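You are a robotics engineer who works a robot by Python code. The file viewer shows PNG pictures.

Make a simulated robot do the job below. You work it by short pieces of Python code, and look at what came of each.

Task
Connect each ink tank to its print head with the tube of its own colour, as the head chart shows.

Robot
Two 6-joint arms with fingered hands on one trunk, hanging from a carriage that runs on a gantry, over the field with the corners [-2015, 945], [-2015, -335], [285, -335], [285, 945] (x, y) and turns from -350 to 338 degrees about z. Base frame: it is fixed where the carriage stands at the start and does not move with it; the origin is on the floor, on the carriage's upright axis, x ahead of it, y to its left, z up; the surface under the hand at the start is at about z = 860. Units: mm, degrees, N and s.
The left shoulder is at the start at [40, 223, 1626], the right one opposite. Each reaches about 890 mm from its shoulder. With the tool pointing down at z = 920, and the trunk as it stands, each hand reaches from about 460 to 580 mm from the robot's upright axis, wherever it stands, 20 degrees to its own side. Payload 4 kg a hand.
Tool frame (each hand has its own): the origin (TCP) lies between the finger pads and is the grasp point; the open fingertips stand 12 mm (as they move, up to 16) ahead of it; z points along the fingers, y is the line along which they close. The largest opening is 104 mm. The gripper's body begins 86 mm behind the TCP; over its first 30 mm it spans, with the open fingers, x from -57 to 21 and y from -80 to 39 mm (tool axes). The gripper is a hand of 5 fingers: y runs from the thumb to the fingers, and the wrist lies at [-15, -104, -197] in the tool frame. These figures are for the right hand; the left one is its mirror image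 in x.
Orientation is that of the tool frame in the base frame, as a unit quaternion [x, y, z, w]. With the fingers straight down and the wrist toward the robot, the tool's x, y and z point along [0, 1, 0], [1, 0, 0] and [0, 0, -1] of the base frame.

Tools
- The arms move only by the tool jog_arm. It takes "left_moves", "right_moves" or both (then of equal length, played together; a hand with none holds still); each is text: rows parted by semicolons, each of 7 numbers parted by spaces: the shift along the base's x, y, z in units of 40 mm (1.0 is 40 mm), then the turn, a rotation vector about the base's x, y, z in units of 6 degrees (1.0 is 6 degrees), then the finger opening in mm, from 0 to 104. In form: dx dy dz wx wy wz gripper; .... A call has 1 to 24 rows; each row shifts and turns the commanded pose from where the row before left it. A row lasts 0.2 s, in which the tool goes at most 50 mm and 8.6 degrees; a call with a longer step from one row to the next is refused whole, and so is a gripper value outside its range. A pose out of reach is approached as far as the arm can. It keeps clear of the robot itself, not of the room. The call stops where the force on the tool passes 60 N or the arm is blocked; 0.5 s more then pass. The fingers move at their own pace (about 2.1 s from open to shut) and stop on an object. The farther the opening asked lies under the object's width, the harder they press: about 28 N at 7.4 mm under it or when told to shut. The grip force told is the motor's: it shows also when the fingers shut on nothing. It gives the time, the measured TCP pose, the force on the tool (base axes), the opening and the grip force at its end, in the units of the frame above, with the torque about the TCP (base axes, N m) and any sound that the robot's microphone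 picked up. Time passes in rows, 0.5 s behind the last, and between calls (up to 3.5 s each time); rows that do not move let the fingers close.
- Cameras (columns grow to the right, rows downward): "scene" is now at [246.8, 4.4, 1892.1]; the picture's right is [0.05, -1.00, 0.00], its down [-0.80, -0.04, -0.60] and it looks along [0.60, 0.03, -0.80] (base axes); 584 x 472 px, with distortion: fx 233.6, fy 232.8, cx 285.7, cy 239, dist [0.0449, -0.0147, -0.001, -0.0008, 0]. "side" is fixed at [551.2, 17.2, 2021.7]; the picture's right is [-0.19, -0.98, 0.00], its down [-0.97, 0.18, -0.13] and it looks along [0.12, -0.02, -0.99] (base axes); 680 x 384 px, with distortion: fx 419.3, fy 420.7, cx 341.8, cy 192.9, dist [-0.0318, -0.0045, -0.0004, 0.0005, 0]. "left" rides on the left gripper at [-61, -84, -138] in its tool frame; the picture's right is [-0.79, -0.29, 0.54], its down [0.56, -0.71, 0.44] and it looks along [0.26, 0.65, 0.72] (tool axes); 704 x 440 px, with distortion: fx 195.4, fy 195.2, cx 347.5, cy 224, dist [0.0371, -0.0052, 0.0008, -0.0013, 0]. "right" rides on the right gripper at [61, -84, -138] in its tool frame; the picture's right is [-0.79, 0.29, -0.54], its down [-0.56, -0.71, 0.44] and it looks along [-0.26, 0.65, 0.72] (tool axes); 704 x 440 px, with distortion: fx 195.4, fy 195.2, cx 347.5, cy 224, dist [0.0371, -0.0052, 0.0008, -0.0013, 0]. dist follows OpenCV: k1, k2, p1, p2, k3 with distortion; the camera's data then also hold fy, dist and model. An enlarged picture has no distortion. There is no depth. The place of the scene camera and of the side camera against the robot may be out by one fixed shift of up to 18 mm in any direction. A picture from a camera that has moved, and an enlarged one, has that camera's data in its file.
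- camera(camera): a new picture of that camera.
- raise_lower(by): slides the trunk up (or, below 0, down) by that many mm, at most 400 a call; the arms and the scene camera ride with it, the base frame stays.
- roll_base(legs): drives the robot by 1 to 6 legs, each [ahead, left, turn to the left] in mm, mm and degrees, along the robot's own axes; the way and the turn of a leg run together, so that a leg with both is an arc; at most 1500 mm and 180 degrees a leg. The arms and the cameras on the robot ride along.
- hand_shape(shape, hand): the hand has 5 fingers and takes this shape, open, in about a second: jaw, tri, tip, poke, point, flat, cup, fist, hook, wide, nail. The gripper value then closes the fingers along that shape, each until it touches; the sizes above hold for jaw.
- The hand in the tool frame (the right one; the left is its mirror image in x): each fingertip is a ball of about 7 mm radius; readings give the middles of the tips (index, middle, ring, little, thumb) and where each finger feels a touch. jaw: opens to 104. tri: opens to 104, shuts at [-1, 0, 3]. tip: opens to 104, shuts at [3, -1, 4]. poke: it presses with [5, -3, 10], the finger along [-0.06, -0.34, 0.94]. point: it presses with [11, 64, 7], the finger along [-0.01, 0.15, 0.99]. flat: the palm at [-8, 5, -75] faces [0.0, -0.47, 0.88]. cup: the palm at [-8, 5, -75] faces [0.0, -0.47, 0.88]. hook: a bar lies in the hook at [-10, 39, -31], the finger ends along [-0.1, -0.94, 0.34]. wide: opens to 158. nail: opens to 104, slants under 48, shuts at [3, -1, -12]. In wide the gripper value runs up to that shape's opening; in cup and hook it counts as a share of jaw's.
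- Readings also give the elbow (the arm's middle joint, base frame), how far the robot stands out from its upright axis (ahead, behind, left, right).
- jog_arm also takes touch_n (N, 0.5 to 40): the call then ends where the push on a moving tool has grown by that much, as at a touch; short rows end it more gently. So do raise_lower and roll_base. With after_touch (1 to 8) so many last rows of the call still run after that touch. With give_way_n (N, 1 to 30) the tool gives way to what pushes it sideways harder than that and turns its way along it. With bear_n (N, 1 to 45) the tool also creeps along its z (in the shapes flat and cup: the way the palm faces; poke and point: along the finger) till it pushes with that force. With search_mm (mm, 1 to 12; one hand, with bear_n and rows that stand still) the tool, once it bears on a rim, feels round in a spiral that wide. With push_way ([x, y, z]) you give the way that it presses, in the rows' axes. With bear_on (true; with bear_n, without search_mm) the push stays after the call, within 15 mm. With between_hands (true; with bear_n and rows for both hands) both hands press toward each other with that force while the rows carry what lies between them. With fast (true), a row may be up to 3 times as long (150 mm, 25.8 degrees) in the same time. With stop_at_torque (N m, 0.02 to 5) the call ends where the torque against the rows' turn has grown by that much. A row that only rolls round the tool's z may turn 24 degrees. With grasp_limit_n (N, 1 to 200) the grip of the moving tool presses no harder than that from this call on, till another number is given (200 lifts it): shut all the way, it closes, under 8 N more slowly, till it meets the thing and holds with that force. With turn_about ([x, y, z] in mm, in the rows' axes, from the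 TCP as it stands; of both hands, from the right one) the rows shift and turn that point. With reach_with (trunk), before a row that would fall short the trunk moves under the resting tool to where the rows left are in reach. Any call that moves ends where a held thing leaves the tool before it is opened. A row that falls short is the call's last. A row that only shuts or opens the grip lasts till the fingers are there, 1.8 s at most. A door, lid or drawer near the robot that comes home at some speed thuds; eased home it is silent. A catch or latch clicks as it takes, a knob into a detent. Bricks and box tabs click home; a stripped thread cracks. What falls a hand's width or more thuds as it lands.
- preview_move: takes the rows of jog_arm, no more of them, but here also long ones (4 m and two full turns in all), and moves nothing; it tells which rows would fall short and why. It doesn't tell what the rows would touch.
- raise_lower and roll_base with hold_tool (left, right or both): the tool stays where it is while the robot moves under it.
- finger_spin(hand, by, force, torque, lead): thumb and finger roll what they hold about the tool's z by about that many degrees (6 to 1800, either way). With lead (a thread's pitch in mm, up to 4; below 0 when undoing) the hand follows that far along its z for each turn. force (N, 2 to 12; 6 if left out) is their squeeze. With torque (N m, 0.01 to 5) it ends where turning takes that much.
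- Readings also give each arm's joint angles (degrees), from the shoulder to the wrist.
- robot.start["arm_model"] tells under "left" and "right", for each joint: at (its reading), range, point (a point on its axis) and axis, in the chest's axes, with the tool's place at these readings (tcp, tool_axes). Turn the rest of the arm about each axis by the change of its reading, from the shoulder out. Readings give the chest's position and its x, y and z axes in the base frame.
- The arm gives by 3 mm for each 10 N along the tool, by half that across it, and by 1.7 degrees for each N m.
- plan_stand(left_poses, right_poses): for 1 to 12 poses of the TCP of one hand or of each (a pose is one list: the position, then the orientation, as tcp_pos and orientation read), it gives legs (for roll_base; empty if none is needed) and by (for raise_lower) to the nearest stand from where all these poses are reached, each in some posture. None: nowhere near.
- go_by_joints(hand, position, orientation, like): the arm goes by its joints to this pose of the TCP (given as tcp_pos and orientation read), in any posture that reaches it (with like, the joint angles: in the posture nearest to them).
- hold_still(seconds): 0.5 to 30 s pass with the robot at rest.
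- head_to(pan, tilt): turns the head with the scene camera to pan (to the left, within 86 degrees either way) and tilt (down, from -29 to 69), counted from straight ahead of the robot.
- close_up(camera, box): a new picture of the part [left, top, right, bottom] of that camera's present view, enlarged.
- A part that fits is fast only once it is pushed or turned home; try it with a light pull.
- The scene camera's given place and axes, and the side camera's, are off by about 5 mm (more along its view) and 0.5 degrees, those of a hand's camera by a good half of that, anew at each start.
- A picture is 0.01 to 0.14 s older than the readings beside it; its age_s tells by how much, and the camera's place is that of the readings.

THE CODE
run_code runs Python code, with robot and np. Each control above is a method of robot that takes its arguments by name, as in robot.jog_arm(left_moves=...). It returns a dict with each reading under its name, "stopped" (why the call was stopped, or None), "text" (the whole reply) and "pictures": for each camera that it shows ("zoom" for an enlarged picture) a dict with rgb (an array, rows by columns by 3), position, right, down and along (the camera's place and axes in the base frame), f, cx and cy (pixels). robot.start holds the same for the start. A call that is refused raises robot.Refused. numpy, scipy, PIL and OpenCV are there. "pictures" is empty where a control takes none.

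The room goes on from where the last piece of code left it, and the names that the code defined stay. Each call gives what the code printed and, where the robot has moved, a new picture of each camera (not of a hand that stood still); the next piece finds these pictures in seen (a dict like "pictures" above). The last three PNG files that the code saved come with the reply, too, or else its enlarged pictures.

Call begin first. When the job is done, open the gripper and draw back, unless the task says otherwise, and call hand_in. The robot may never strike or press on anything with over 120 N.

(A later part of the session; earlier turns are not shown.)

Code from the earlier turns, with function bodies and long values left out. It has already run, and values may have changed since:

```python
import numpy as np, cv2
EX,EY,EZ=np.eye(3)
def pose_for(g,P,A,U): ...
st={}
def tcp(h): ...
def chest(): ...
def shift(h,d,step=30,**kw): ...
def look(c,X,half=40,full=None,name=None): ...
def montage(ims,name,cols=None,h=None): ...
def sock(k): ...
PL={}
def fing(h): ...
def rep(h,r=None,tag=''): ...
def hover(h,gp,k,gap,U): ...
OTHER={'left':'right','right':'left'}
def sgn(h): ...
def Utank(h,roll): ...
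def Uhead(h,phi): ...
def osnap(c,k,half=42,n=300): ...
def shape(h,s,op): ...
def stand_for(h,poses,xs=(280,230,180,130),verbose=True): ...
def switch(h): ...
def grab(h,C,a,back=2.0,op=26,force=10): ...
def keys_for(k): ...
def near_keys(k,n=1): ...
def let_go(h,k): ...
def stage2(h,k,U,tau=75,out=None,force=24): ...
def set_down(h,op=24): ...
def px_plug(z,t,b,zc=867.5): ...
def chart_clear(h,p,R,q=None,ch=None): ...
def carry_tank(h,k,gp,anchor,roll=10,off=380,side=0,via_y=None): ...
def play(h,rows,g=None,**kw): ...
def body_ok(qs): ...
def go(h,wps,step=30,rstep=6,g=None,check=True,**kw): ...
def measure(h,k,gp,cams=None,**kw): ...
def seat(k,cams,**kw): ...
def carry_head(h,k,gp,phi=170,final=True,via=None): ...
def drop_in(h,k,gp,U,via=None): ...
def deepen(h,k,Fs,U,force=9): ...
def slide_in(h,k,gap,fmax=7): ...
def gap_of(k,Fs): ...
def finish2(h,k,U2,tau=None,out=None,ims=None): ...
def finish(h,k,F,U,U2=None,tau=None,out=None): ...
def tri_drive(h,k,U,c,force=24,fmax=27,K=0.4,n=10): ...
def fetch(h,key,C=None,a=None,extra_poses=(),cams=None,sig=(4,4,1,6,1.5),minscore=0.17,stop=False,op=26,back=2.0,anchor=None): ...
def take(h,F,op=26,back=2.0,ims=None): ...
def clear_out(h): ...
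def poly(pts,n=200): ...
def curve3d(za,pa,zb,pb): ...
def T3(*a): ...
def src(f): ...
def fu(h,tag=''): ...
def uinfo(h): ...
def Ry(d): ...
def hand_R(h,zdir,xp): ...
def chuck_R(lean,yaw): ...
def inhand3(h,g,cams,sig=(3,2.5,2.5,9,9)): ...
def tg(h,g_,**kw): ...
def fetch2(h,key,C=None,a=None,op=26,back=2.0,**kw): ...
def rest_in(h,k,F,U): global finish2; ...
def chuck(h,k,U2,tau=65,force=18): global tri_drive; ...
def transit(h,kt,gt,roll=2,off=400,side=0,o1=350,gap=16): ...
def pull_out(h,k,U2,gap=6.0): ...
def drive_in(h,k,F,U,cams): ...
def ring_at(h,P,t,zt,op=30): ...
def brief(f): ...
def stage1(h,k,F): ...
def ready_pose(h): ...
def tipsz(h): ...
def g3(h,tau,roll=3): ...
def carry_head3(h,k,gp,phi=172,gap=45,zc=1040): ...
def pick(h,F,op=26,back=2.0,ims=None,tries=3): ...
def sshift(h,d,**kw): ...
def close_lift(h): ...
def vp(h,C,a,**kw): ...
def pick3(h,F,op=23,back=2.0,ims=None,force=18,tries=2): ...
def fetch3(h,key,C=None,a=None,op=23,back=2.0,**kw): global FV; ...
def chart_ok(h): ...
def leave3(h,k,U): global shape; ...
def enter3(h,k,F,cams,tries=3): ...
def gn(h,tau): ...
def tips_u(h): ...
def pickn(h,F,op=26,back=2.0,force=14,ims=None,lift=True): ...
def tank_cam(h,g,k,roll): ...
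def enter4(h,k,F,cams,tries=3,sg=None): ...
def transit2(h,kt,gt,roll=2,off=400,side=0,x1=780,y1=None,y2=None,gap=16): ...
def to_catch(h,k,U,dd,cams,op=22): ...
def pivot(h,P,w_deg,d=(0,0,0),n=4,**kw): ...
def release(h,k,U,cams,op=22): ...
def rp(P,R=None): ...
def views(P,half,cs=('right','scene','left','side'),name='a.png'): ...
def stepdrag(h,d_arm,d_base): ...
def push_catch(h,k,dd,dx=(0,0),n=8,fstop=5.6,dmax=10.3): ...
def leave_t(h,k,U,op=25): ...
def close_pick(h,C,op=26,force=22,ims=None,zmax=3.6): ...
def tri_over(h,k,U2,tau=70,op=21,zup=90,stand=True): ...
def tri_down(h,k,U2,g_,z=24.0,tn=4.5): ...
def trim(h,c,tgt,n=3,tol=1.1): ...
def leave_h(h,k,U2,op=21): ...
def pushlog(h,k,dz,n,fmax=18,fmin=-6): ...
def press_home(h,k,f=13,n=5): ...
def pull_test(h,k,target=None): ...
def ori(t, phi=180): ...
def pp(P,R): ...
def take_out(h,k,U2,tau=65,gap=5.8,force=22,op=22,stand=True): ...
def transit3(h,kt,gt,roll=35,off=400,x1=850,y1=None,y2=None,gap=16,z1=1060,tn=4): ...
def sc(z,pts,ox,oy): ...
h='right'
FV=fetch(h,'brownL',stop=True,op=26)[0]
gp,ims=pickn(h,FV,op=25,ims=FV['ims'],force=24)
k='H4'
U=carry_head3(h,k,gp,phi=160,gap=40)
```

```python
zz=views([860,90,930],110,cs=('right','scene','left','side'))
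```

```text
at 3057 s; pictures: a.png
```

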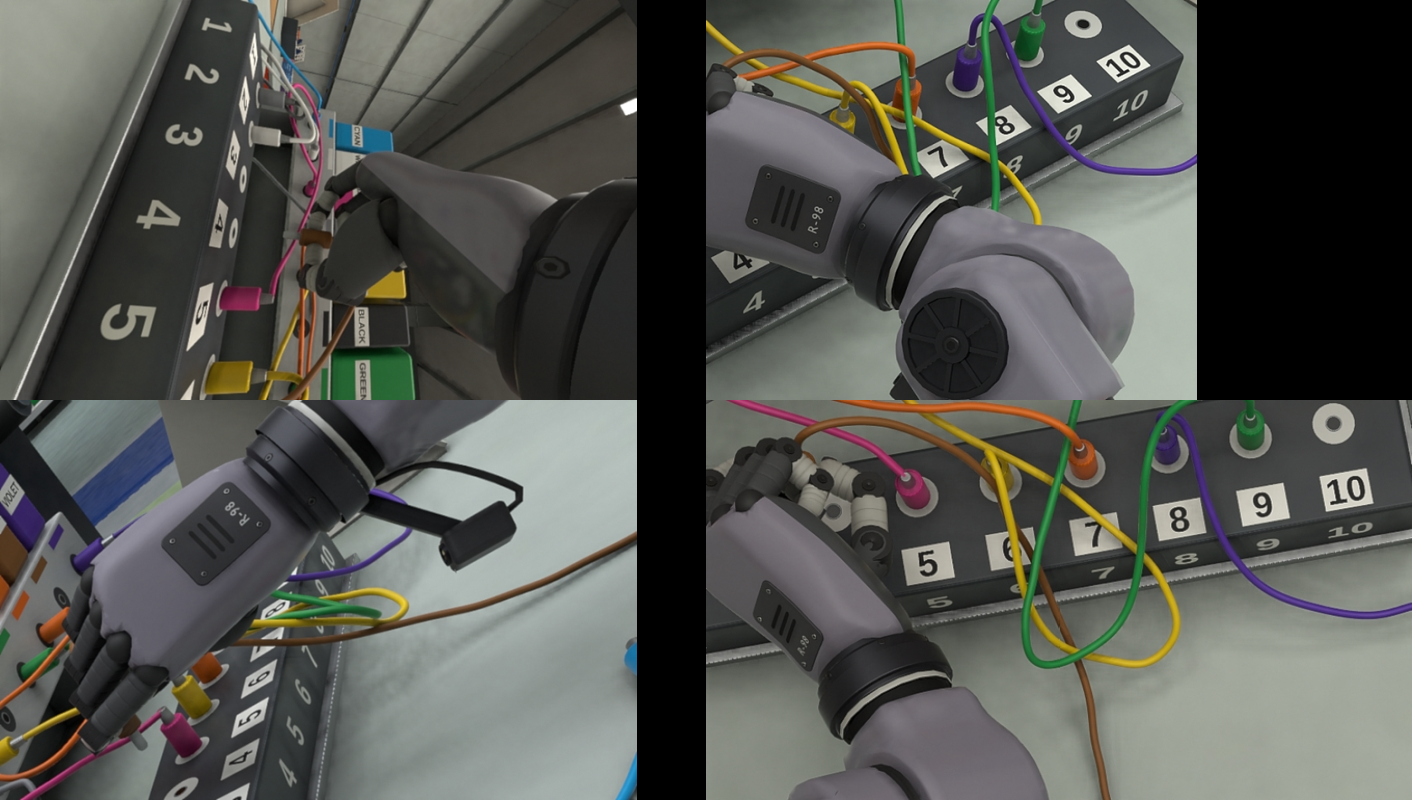

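```python
r=go(h,[hover(h,gp,k,20,U)],step=4,touch_n=3); rep(h); fing(h)
cams=[h,OTHER[h]]
F=measure(h,k,gp,cams=cams,sig=(2,1.3,1.2,2,8)); montage(F['ims'],'a.png',h=360)
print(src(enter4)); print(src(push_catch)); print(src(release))
```

```text
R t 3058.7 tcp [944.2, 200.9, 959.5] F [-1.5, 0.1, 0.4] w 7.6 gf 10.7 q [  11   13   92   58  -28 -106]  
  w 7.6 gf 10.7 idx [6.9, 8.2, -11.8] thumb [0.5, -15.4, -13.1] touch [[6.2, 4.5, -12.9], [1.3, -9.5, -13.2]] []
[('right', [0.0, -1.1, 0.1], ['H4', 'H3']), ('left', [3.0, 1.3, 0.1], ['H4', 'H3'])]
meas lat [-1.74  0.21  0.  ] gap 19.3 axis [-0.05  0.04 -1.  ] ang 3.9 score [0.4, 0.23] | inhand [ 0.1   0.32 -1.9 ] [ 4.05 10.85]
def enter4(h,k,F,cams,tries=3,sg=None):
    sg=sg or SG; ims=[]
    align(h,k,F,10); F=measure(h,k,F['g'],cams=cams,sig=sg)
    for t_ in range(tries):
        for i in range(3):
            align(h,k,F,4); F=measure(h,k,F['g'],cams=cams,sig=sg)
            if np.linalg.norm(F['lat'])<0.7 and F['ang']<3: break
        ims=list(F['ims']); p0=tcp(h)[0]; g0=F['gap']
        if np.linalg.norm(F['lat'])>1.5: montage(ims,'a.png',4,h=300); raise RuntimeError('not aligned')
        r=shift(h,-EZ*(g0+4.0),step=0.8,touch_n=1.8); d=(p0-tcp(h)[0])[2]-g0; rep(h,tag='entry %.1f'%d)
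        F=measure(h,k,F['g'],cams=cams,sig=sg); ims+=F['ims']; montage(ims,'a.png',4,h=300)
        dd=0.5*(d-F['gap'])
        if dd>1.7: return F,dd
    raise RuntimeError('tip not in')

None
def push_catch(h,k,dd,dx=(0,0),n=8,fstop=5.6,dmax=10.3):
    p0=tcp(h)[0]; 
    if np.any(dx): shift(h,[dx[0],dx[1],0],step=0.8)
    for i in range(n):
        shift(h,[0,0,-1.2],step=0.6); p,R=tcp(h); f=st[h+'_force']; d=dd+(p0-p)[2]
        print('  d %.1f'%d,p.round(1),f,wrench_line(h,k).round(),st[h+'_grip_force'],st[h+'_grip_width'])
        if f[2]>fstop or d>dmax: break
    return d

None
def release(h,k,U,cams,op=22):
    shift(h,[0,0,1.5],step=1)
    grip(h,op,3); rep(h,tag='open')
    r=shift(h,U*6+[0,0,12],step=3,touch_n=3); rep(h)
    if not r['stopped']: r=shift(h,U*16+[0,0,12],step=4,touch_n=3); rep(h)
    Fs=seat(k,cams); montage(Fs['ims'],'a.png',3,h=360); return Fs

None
at 3059 s; pictures: scene, right, side, a.png
```

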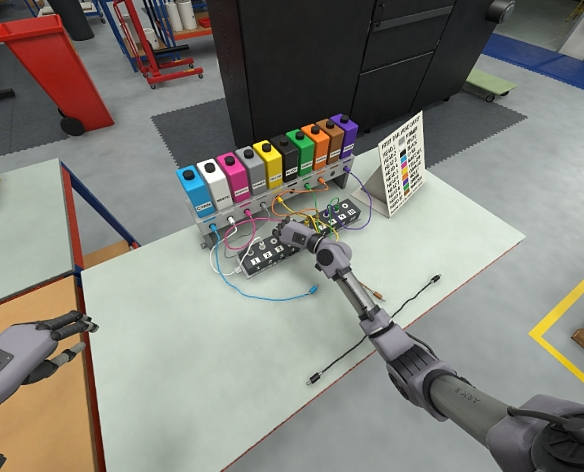

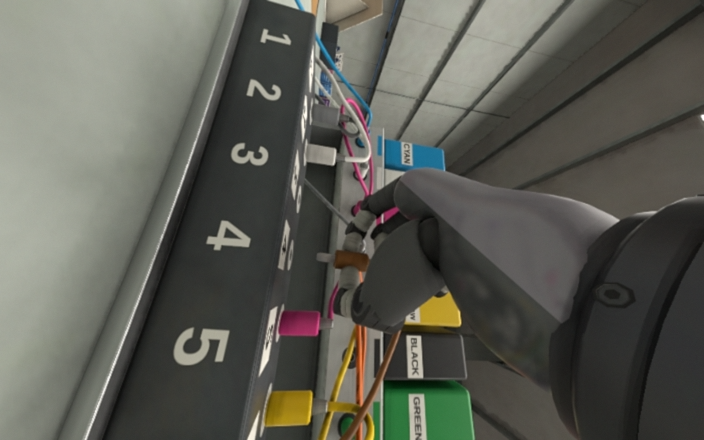

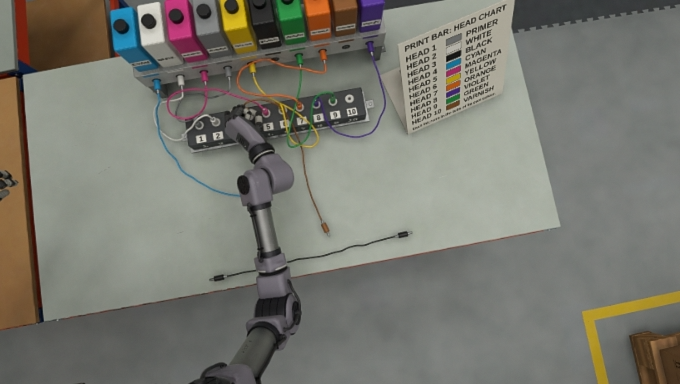

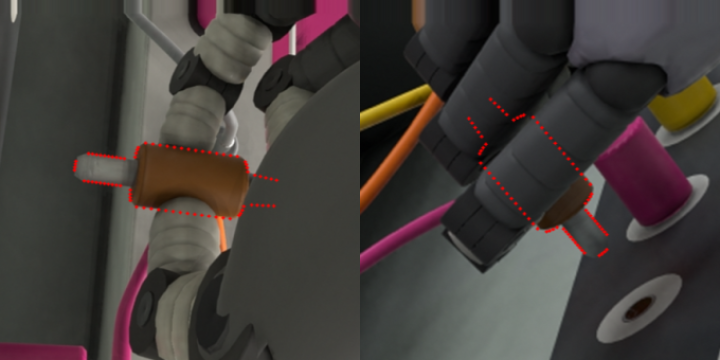

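```python
p,R=tcp(h); print('cam',(p+R@[61,-84,-138]).round(),'wrist',(p+R@[-15,-104,-197]).round())
W=(R@np.array(st[h+'_fingertips']).T).T+p; print(W.round())
F,dd=enter4(h,k,F,cams,sg=(1.5,1,1,1.5,3)); print(dd)
p,R=tcp(h); print('cam',(p+R@[61,-84,-138]).round())
```

```text
cam [774. 185. 933.] wrist [ 734.  149. 1015.]
[[ 935.  214.  960.]
 [ 893.  209.  990.]
 [ 891.  202. 1007.]
 [ 890.  193. 1022.]
 [ 927.  191.  959.]]
[('right', [0.0, 0.0, 0.0], []), ('left', [3.0, 1.3, 0.2], ['H4', 'H3'])]
meas lat [-0.06 -0.07  0.  ] gap 11.9 axis [ 0.02  0.01 -1.  ] ang 1.3 score [0.39, 0.15] | inhand [ 0.73  1.95 -2.29] [3.41 9.87]
[('right', [0.0, 0.0, 0.0], []), ('left', [2.9, 1.3, 0.1], ['H4', 'H3'])]
meas lat [0.37 1.64 0.  ] gap 2.3 axis [-0.02 -0.01 -1.  ] ang 1.4 score [0.4, 0.08] | inhand [ 0.88  0.22 -0.89] [ 4.26 10.54]
[('right', [0.0, 0.0, 0.0], []), ('left', [3.0, 1.3, 0.2], ['H4', 'H3'])]
meas lat [ 0.18 -0.99  0.  ] gap 5.6 axis [ 0.03  0.01 -1.  ] ang 1.7 score [0.42, 0.14] | inhand [ 0.81  2.19 -0.74] [3.19 9.42]
[('right', [0.0, 0.0, 0.0], []), ('left', [2.9, 1.3, 0.2], ['H4', 'H3'])]
meas lat [-0.41  0.03  0.  ] gap 5.0 axis [-0.   -0.01 -1.  ] ang 0.6 score [0.38, 0.07] | inhand [-2.69  0.9  -0.64] [3.61 9.36]
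entry 1.5 R t 3066.2 tcp [946.3, 202.0, 936.7] F [-0.7, -0.4, -0.1] w 7.8 gf 10.7 q [  11   12   88   64  -26 -117] touch row 12 
[('right', [0.0, 0.0, 0.0], []), ('left', [2.9, 1.3, 0.1], ['H4', 'H3'])]
meas lat [-0.56  0.62  0.  ] gap -3.3 axis [-0.04  0.01 -1.  ] ang 2.1 score [0.27, 0.11] | inhand [-0.82  1.31 -1.1 ] [ 3.34 11.36]
2.428160367070177
cam [777. 183. 908.]
at 3066 s; pictures: scene, right, side, a.png
```

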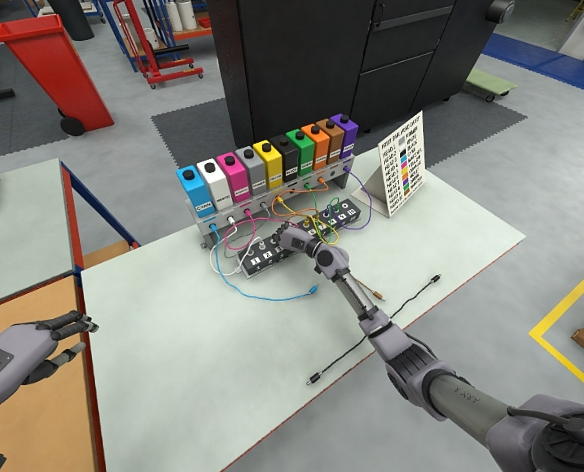

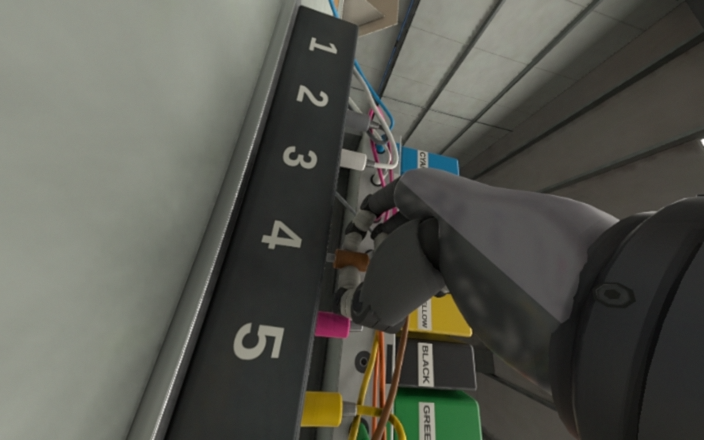

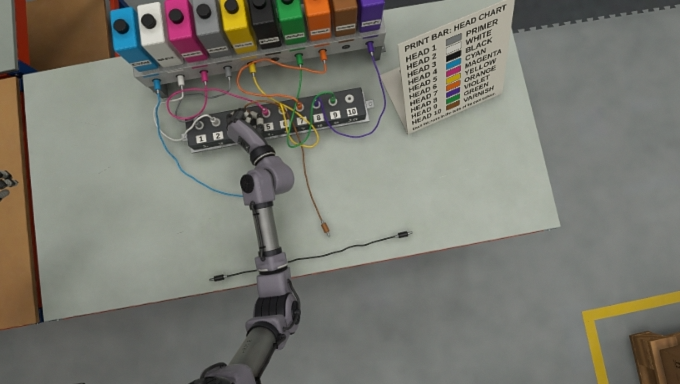

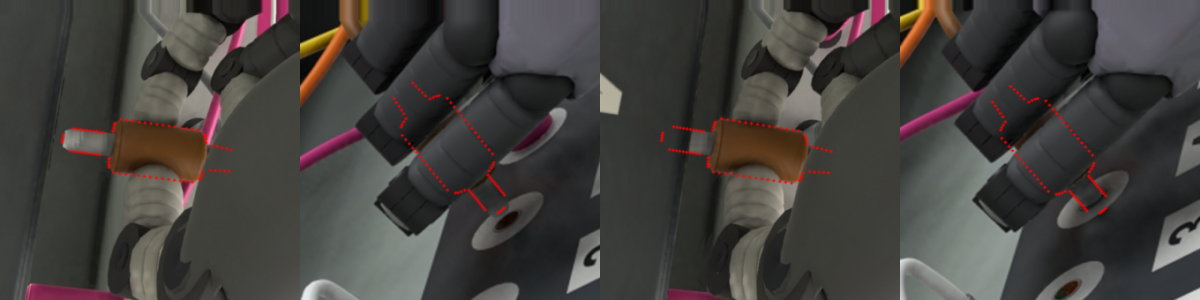

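```python
z0=look('left',sock(k)+[0,0,6],16)
tg(h,0,grasp_limit_n=15)
d=push_catch(h,k,dd-0.5,n=9); print(d)
z1=look('left',sock(k)+[0,0,6],16); z2=look('right',sock(k)+[0,0,16],26)
montage([z0['rgb'],z1['rgb'],z2['rgb']],'a.png',3,h=330)
```

```text
d 2.5 [946.3 201.9 936.3] [0.2, 1.3, 2.7] [-28.  -9.   0.] 13.1 7.5
  d 3.0 [945.6 202.3 935.8] [0.8, 1.6, 2.1] [17. 15.  0.] 15.2 6.8
  d 2.4 [946.2 201.4 936.4] [0.9, 1.0, 3.1] [18. -6.  0.] 14.7 6.7
  d 4.4 [946.9 201.1 934.4] [-0.3, 1.6, 4.6] [  1. -18.   0.] 14.8 6.7
  d 5.7 [944.5 201.6 933.1] [0.3, 0.9, 2.0] [-24.  25.   0.] 14.8 6.7
  d 6.4 [945.6 200.5 932.4] [0.6, 2.3, 4.7] [-44.  27.   0.] 14.7 6.8
  d 7.9 [946.2 202.3 930.9] [1.5, 1.7, 5.9] [-2. 36.  0.] 15.3 6.9
7.928160367070177
at 3073 s; pictures: scene, right, side, a.png
```

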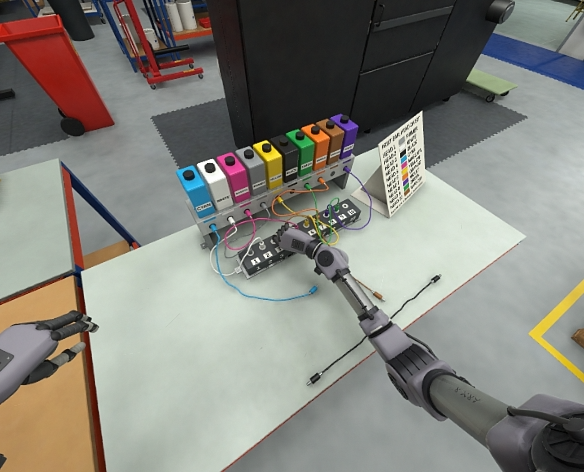

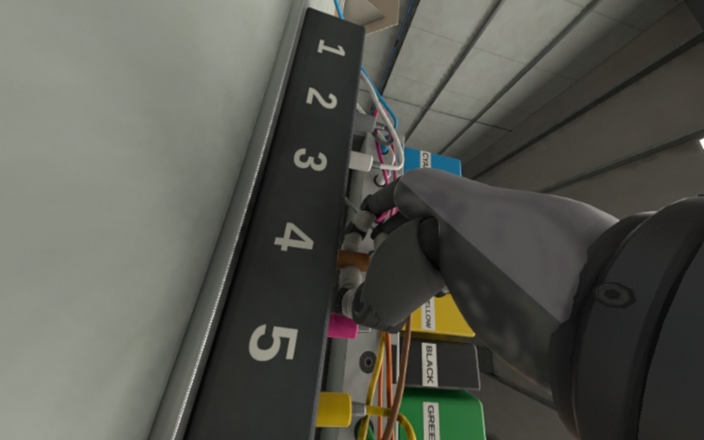

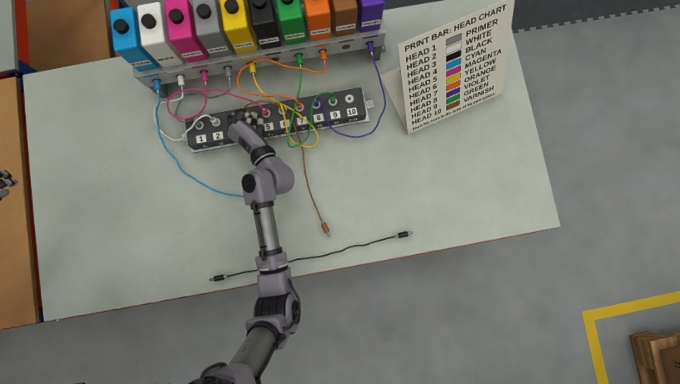

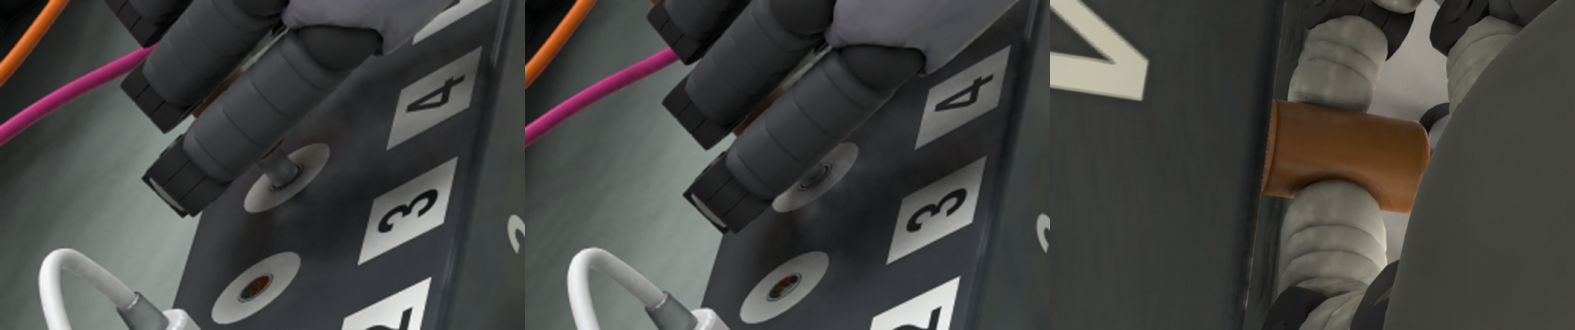

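```python
F2=measure(h,k,F['g'],cams=cams,sig=(1.5,1,1,1.5,3)); montage(F2['ims'],'a.png',h=330)
print(st[h+'_force'])
```

```text
[('right', [0.0, 0.0, 0.0], []), ('left', [3.0, 1.3, 0.2], ['H4', 'H3'])]
meas lat [-1.15  0.67  0.  ] gap -8.3 axis [-0.03  0.   -1.  ] ang 1.5 score [0.16, 0.05] | inhand [-1.74  1.68 -0.61] [ 3.4 10.9]
[1.5, 1.7, 5.9]
at 3073 s; pictures: a.png
```

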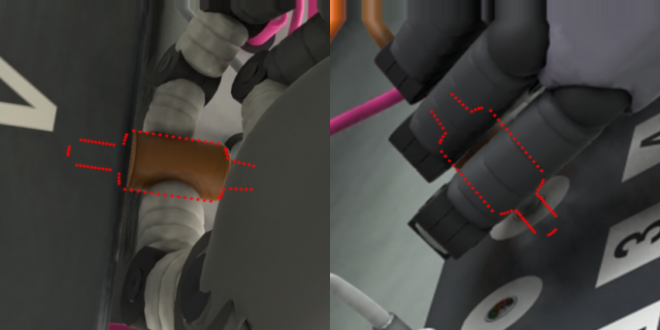

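```python
Fs=release(h,k,U,cams,op=21); g0=(Fs['C']-sock(k))[2]-13; print(g0)
```

```text
open R t 3076.1 tcp [946.1, 202.0, 931.4] F [-0.1, -0.2, 0.5] w 21.9 gf 0.0 q [  11   12   87   66  -26 -118]  
 R t 3077.4 tcp [939.6, 203.4, 941.8] F [0.5, -0.5, 0.2] w 21.8 gf 0.1 q [  10   12   90   62  -26 -114]  
 R t 3078.8 tcp [924.4, 210.5, 953.6] F [-0.2, 0.7, -0.8] w 21.8 gf 0.0 q [   7   11   96   56  -27 -109]  
H4 shoulder gap 5.2 lat [-0.17  0.13  0.  ] axis [-0.05  0.02 -1.  ] [0.35, 0.19]
5.2223839310482845
at 3079 s; pictures: scene, right, side, a.png
```

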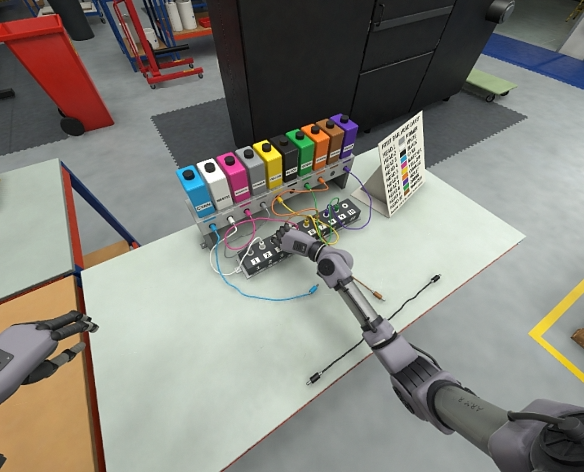

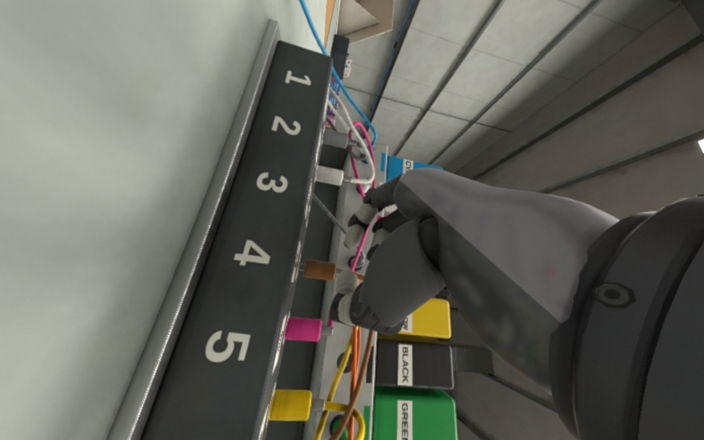

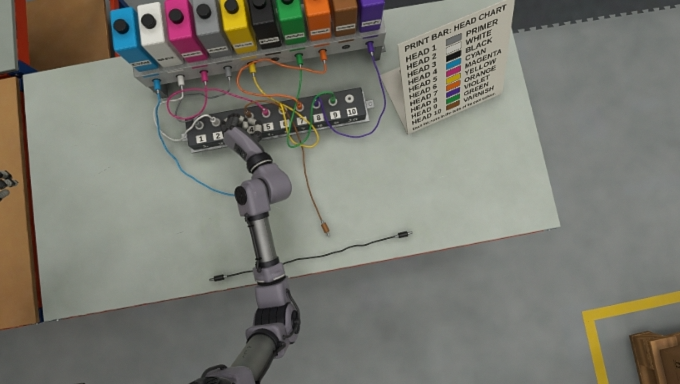

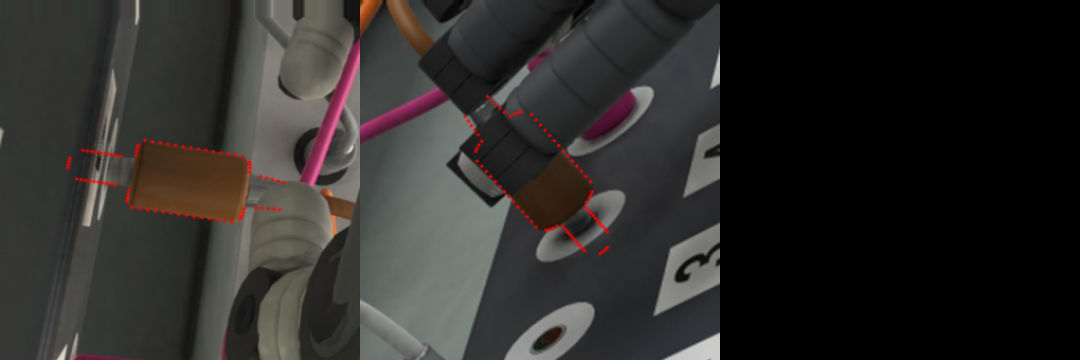

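```python
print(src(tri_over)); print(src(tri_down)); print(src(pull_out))
U2=Uhead(h,160)
g_=tri_over(h,k,U2,tau=68,op=22)
zz=views(sock(k)+[0,0,50],70,cs=('right','scene','left','side'))
```

```text
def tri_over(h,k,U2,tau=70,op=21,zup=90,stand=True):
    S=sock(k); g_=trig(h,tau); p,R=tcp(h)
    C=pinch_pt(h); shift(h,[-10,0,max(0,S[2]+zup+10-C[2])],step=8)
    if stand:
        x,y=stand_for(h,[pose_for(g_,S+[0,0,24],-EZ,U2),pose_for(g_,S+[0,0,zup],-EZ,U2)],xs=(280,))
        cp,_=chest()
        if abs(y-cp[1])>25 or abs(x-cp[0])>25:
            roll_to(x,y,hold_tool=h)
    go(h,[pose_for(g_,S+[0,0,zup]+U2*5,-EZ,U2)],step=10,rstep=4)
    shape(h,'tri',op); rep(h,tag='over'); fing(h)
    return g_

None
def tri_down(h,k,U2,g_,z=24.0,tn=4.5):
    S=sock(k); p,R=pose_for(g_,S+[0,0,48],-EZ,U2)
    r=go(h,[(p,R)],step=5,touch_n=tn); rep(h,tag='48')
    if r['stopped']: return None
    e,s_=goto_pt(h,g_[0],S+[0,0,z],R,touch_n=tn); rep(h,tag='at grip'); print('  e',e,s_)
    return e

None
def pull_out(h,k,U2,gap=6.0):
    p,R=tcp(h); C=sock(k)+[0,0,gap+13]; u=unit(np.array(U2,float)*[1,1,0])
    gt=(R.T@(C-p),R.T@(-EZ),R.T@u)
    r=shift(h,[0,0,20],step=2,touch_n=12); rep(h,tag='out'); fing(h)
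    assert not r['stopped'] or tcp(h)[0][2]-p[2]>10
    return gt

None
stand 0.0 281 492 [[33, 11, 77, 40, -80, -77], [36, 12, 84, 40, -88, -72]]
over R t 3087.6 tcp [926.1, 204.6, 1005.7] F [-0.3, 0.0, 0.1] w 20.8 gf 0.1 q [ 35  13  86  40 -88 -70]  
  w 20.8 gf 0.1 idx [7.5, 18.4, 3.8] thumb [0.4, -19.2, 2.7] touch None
at 3088 s; pictures: scene, right, side, a.png
```

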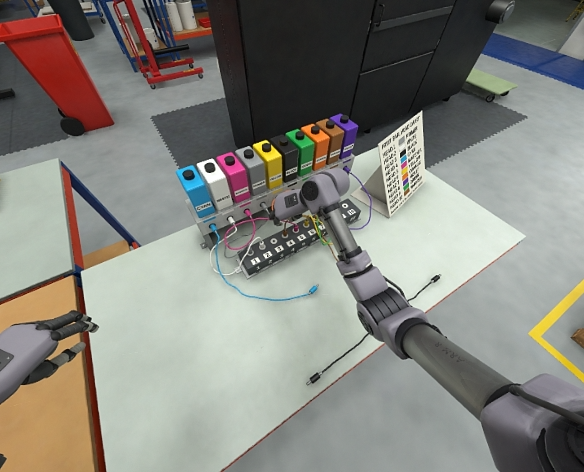

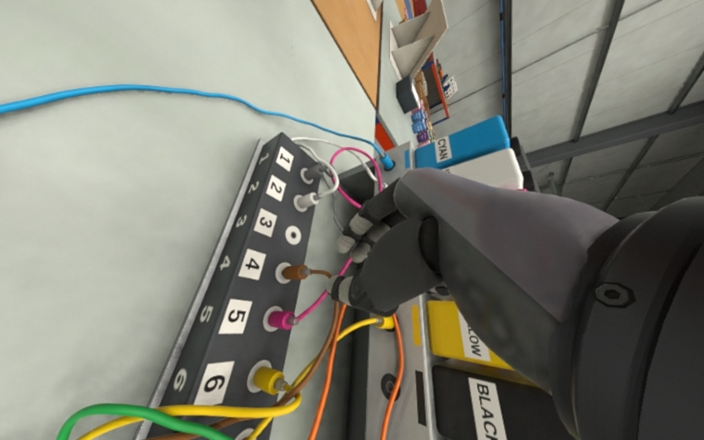

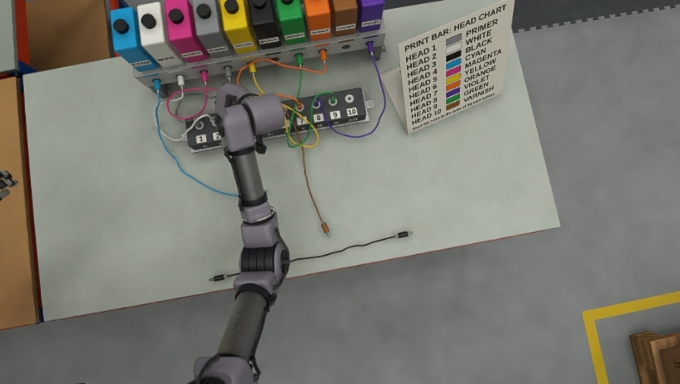

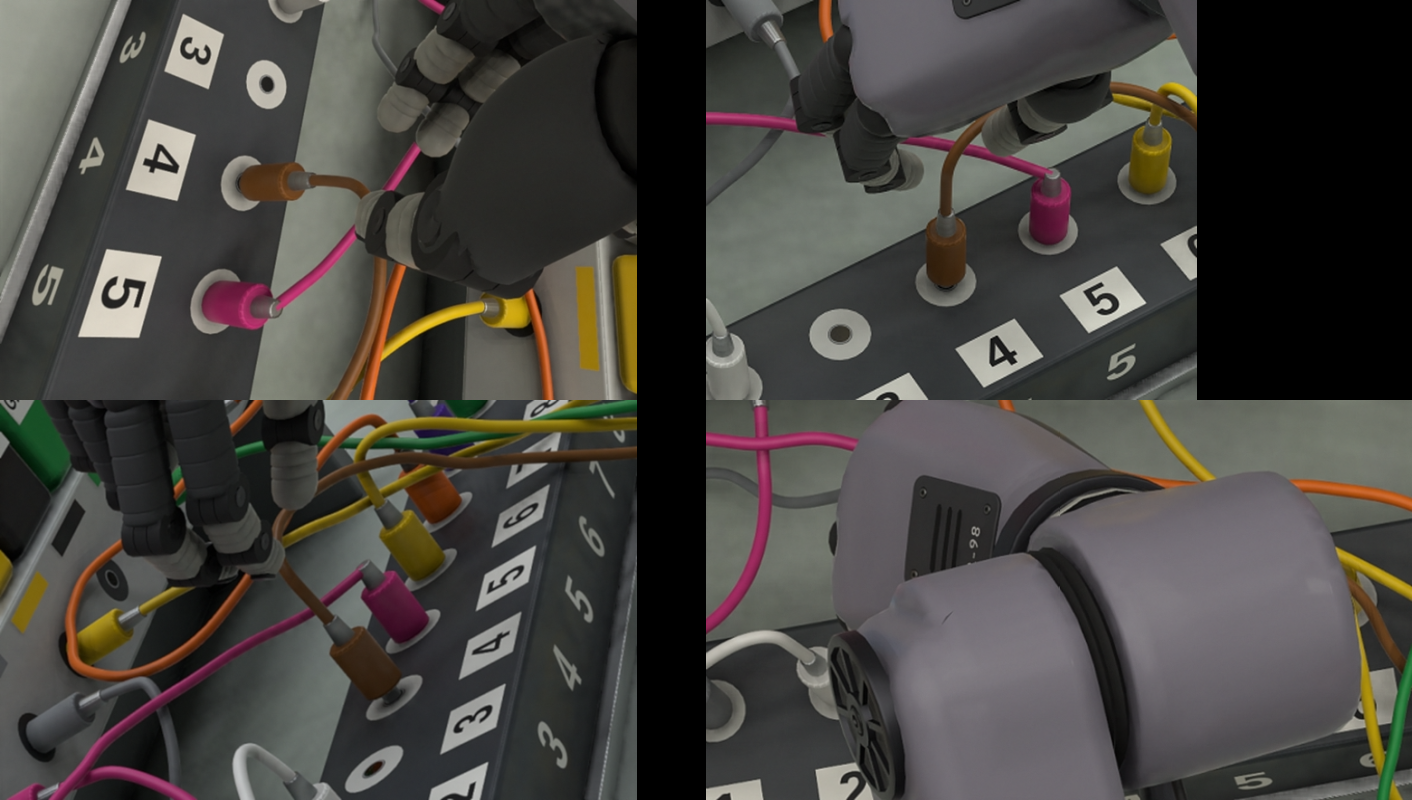

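```python
S=sock(k)
r=go(h,[pose_for(g_,S+[-12,2,88],-EZ,U2),pose_for(g_,S+[-12,2,54],-EZ,U2)],step=5,touch_n=4); rep(h)
e=tri_down(h,k,U2,g_,z=24.0); assert e is not None
e=trim(h,g_[0],sock(k)+[0,0,23.5]); fing(h)
zz=views(sock(k)+[0,0,30],40,cs=('right','scene','left'))
```

```text
R t 3089.8 tcp [919.6, 206.1, 971.9] F [0.1, -0.7, -1.1] w 21.4 gf 0.1 q [ 32  13  85  40 -84 -73]  
48 R t 3090.8 tcp [929.3, 204.3, 965.8] F [-0.8, 0.3, -0.5] w 21.4 gf 0.1 q [ 34  12  81  40 -83 -75]  
at grip R t 3094.7 tcp [932.7, 204.5, 940.4] F [-0.4, -0.7, 1.9] w 21.3 gf 0.1 q [ 33  12  77  40 -80 -77]  
  e [ 1.93  0.8  -0.99] None
  trim [-0.4  1.5 -0.2] [-0.5, -0.8, 0.8]
  w 21.3 gf 0.0 idx [7.5, 18.4, 3.8] thumb [0.4, -19.2, 2.7] touch None
at 3097 s; pictures: scene, right, side, a.png
```

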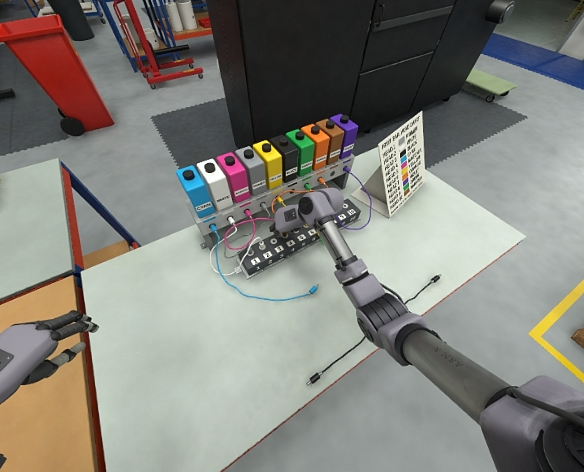

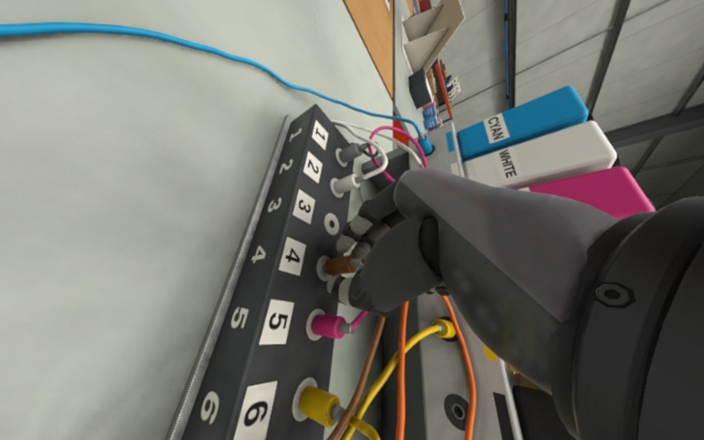

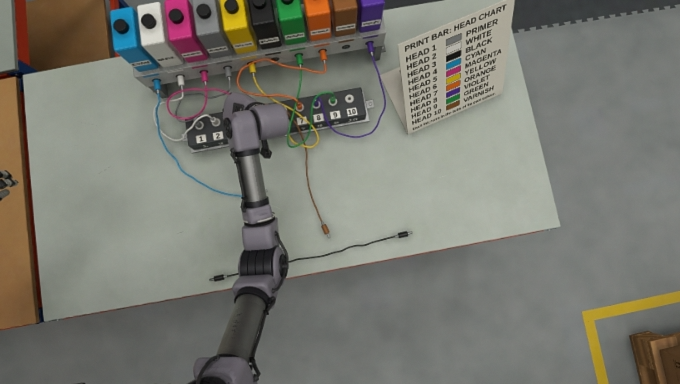

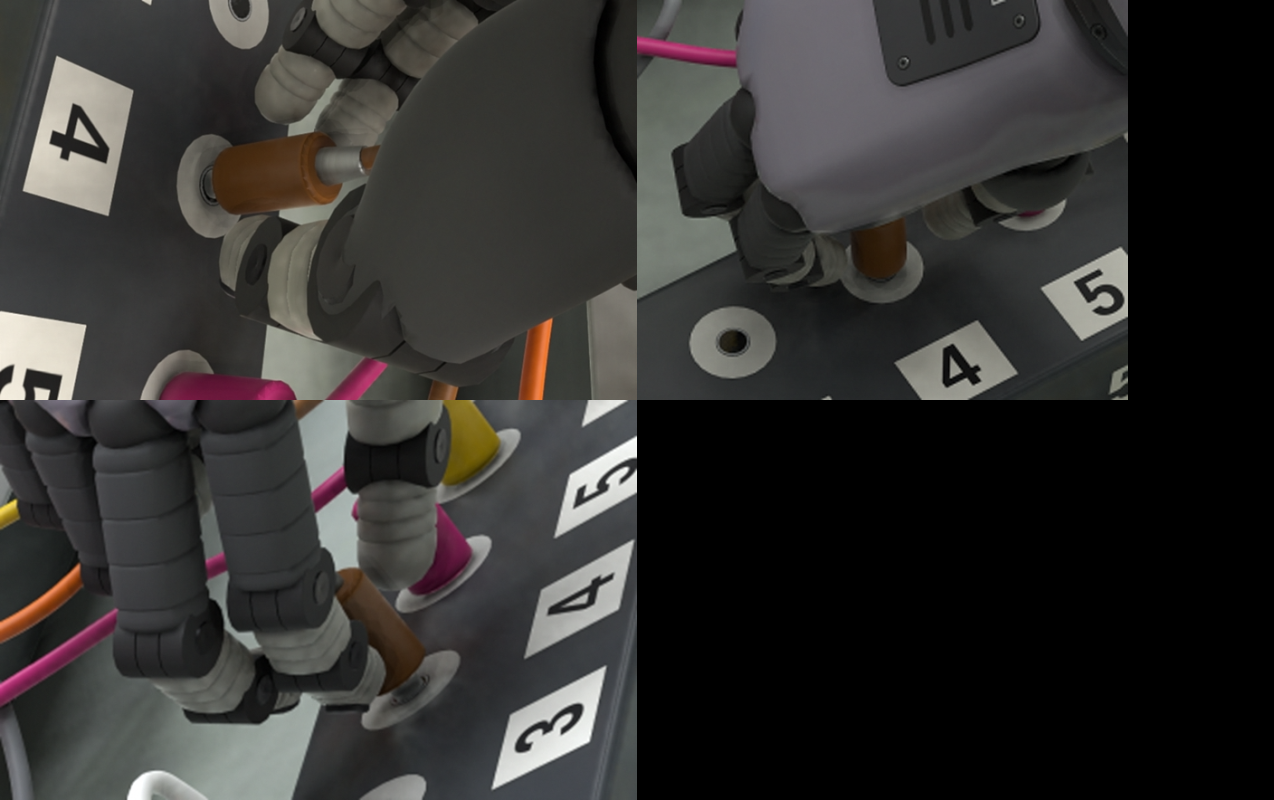

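```python
def chuck_out(h,k,U2,gap,force=22):
    tg(h,0,grasp_limit_n=6); tg(h,0,grasp_limit_n=force); fing(h); rep(h,tag='chucked')
    ims=[osnap(h,k),osnap(OTHER[h],k)]
    if sum(t is not None for t in st[h+'_touch'])<3:
        montage(ims,'a.png',2,h=400); raise RuntimeError('grip incomplete')
    gt=pull_out(h,k,U2,gap=gap)
    r=shift(h,[0,0,22],step=4,touch_n=4); rep(h); fing(h)
    Fi=inhand3(h,gt,[h,OTHER[h]],sig=(2,2,2,6,6))
    montage(ims+Fi['ims'],'a.png',4,h=300); return Fi['g']
gt=chuck_out(h,k,U2,g0); print(gt)
```

```text
w 3.9 gf 22.6 idx [5.7, 10.4, 4.2] thumb [0.0, -11.2, 3.1] touch [[4.4, 6.0, 4.6], [-1.2, -6.2, 3.0]] [[-6.8, 5.4, 3.4]]
chucked R t 3099.2 tcp [929.1, 203.8, 938.9] F [-0.5, 1.2, 0.3] w 3.9 gf 22.6 q [ 33  12  78  40 -80 -77]  
out R t 3101.7 tcp [930.0, 203.5, 961.8] F [-0.3, 0.0, 0.0] w 3.0 gf 15.2 q [ 33  12  80  40 -82 -75]  
  w 3.0 gf 15.2 idx [5.4, 10.1, 5.0] thumb [0.4, -11.9, 3.2] touch [[3.9, 5.3, 4.9], [-1.2, -7.0, 3.4]] [[-7.5, 4.6, 2.5]]
 R t 3103.3 tcp [931.2, 202.1, 982.2] F [-0.3, -0.1, -0.3] w 3.0 gf 15.4 q [ 34  13  82  40 -85 -73]  
  w 3.0 gf 15.4 idx [5.4, 10.1, 5.0] thumb [0.4, -11.9, 3.2] touch [[4.4, 5.9, 4.7], [-0.8, -6.4, 3.1]] [[-7.5, 5.7, 2.1]]
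inhand3 [array([0.71, 0.34, 6.71]), array([ 0.3 , -0.01,  0.95]), array([ 0.95,  0.  , -0.3 ])] [0.3, 0.33] [ 1.55 -1.65]
(array([0.71, 0.34, 6.71]), array([ 0.3 , -0.01,  0.95]), array([ 0.95,  0.  , -0.3 ]))
at 3103 s; pictures: scene, right, side, a.png
```

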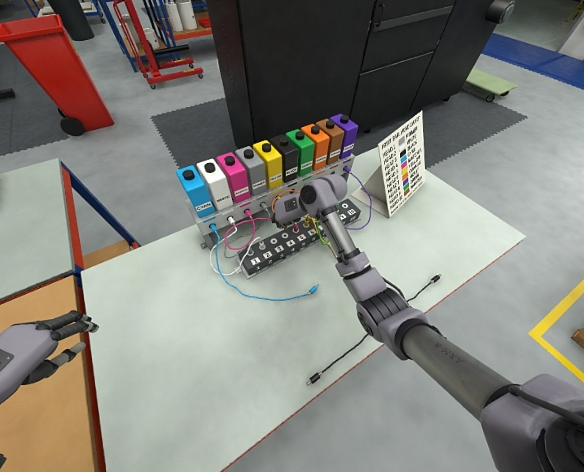

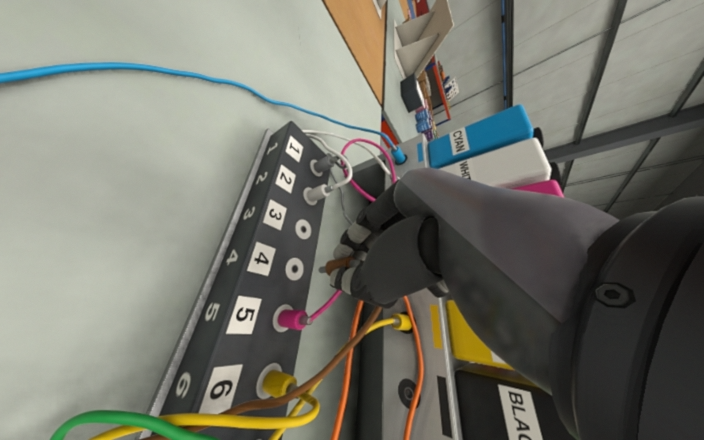

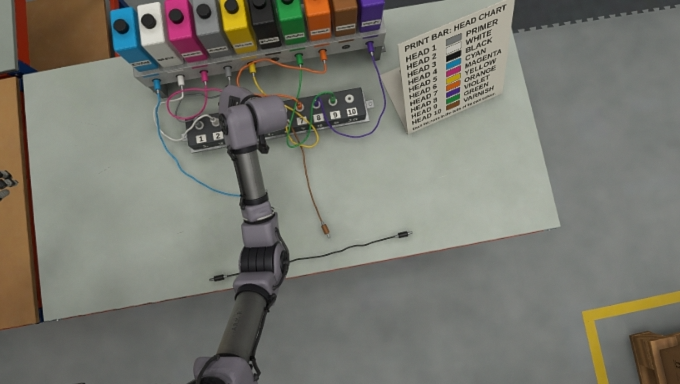

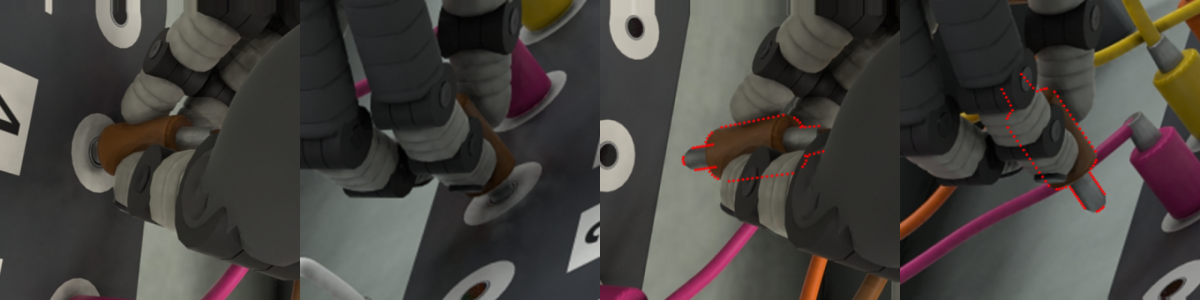

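```python
p,R=tcp(h); C=p+R@gt[0]
r=go(h,[(p+[-15,25,1015-C[2]],R),(p+[-70,70,1030-C[2]],R),(p+[-140,70,1050-C[2]],R)],step=8,touch_n=4); rep(h); fing(h)
zz=views([820,110,930],170,cs=('right','scene','left','side'))
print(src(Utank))
```

```text
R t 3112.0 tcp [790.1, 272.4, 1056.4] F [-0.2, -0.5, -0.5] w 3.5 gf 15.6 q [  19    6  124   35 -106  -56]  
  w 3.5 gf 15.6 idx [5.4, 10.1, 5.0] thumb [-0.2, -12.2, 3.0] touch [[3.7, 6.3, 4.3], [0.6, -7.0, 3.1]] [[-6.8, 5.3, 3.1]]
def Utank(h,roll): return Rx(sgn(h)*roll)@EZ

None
at 3112 s; pictures: scene, right, side, a.png
```

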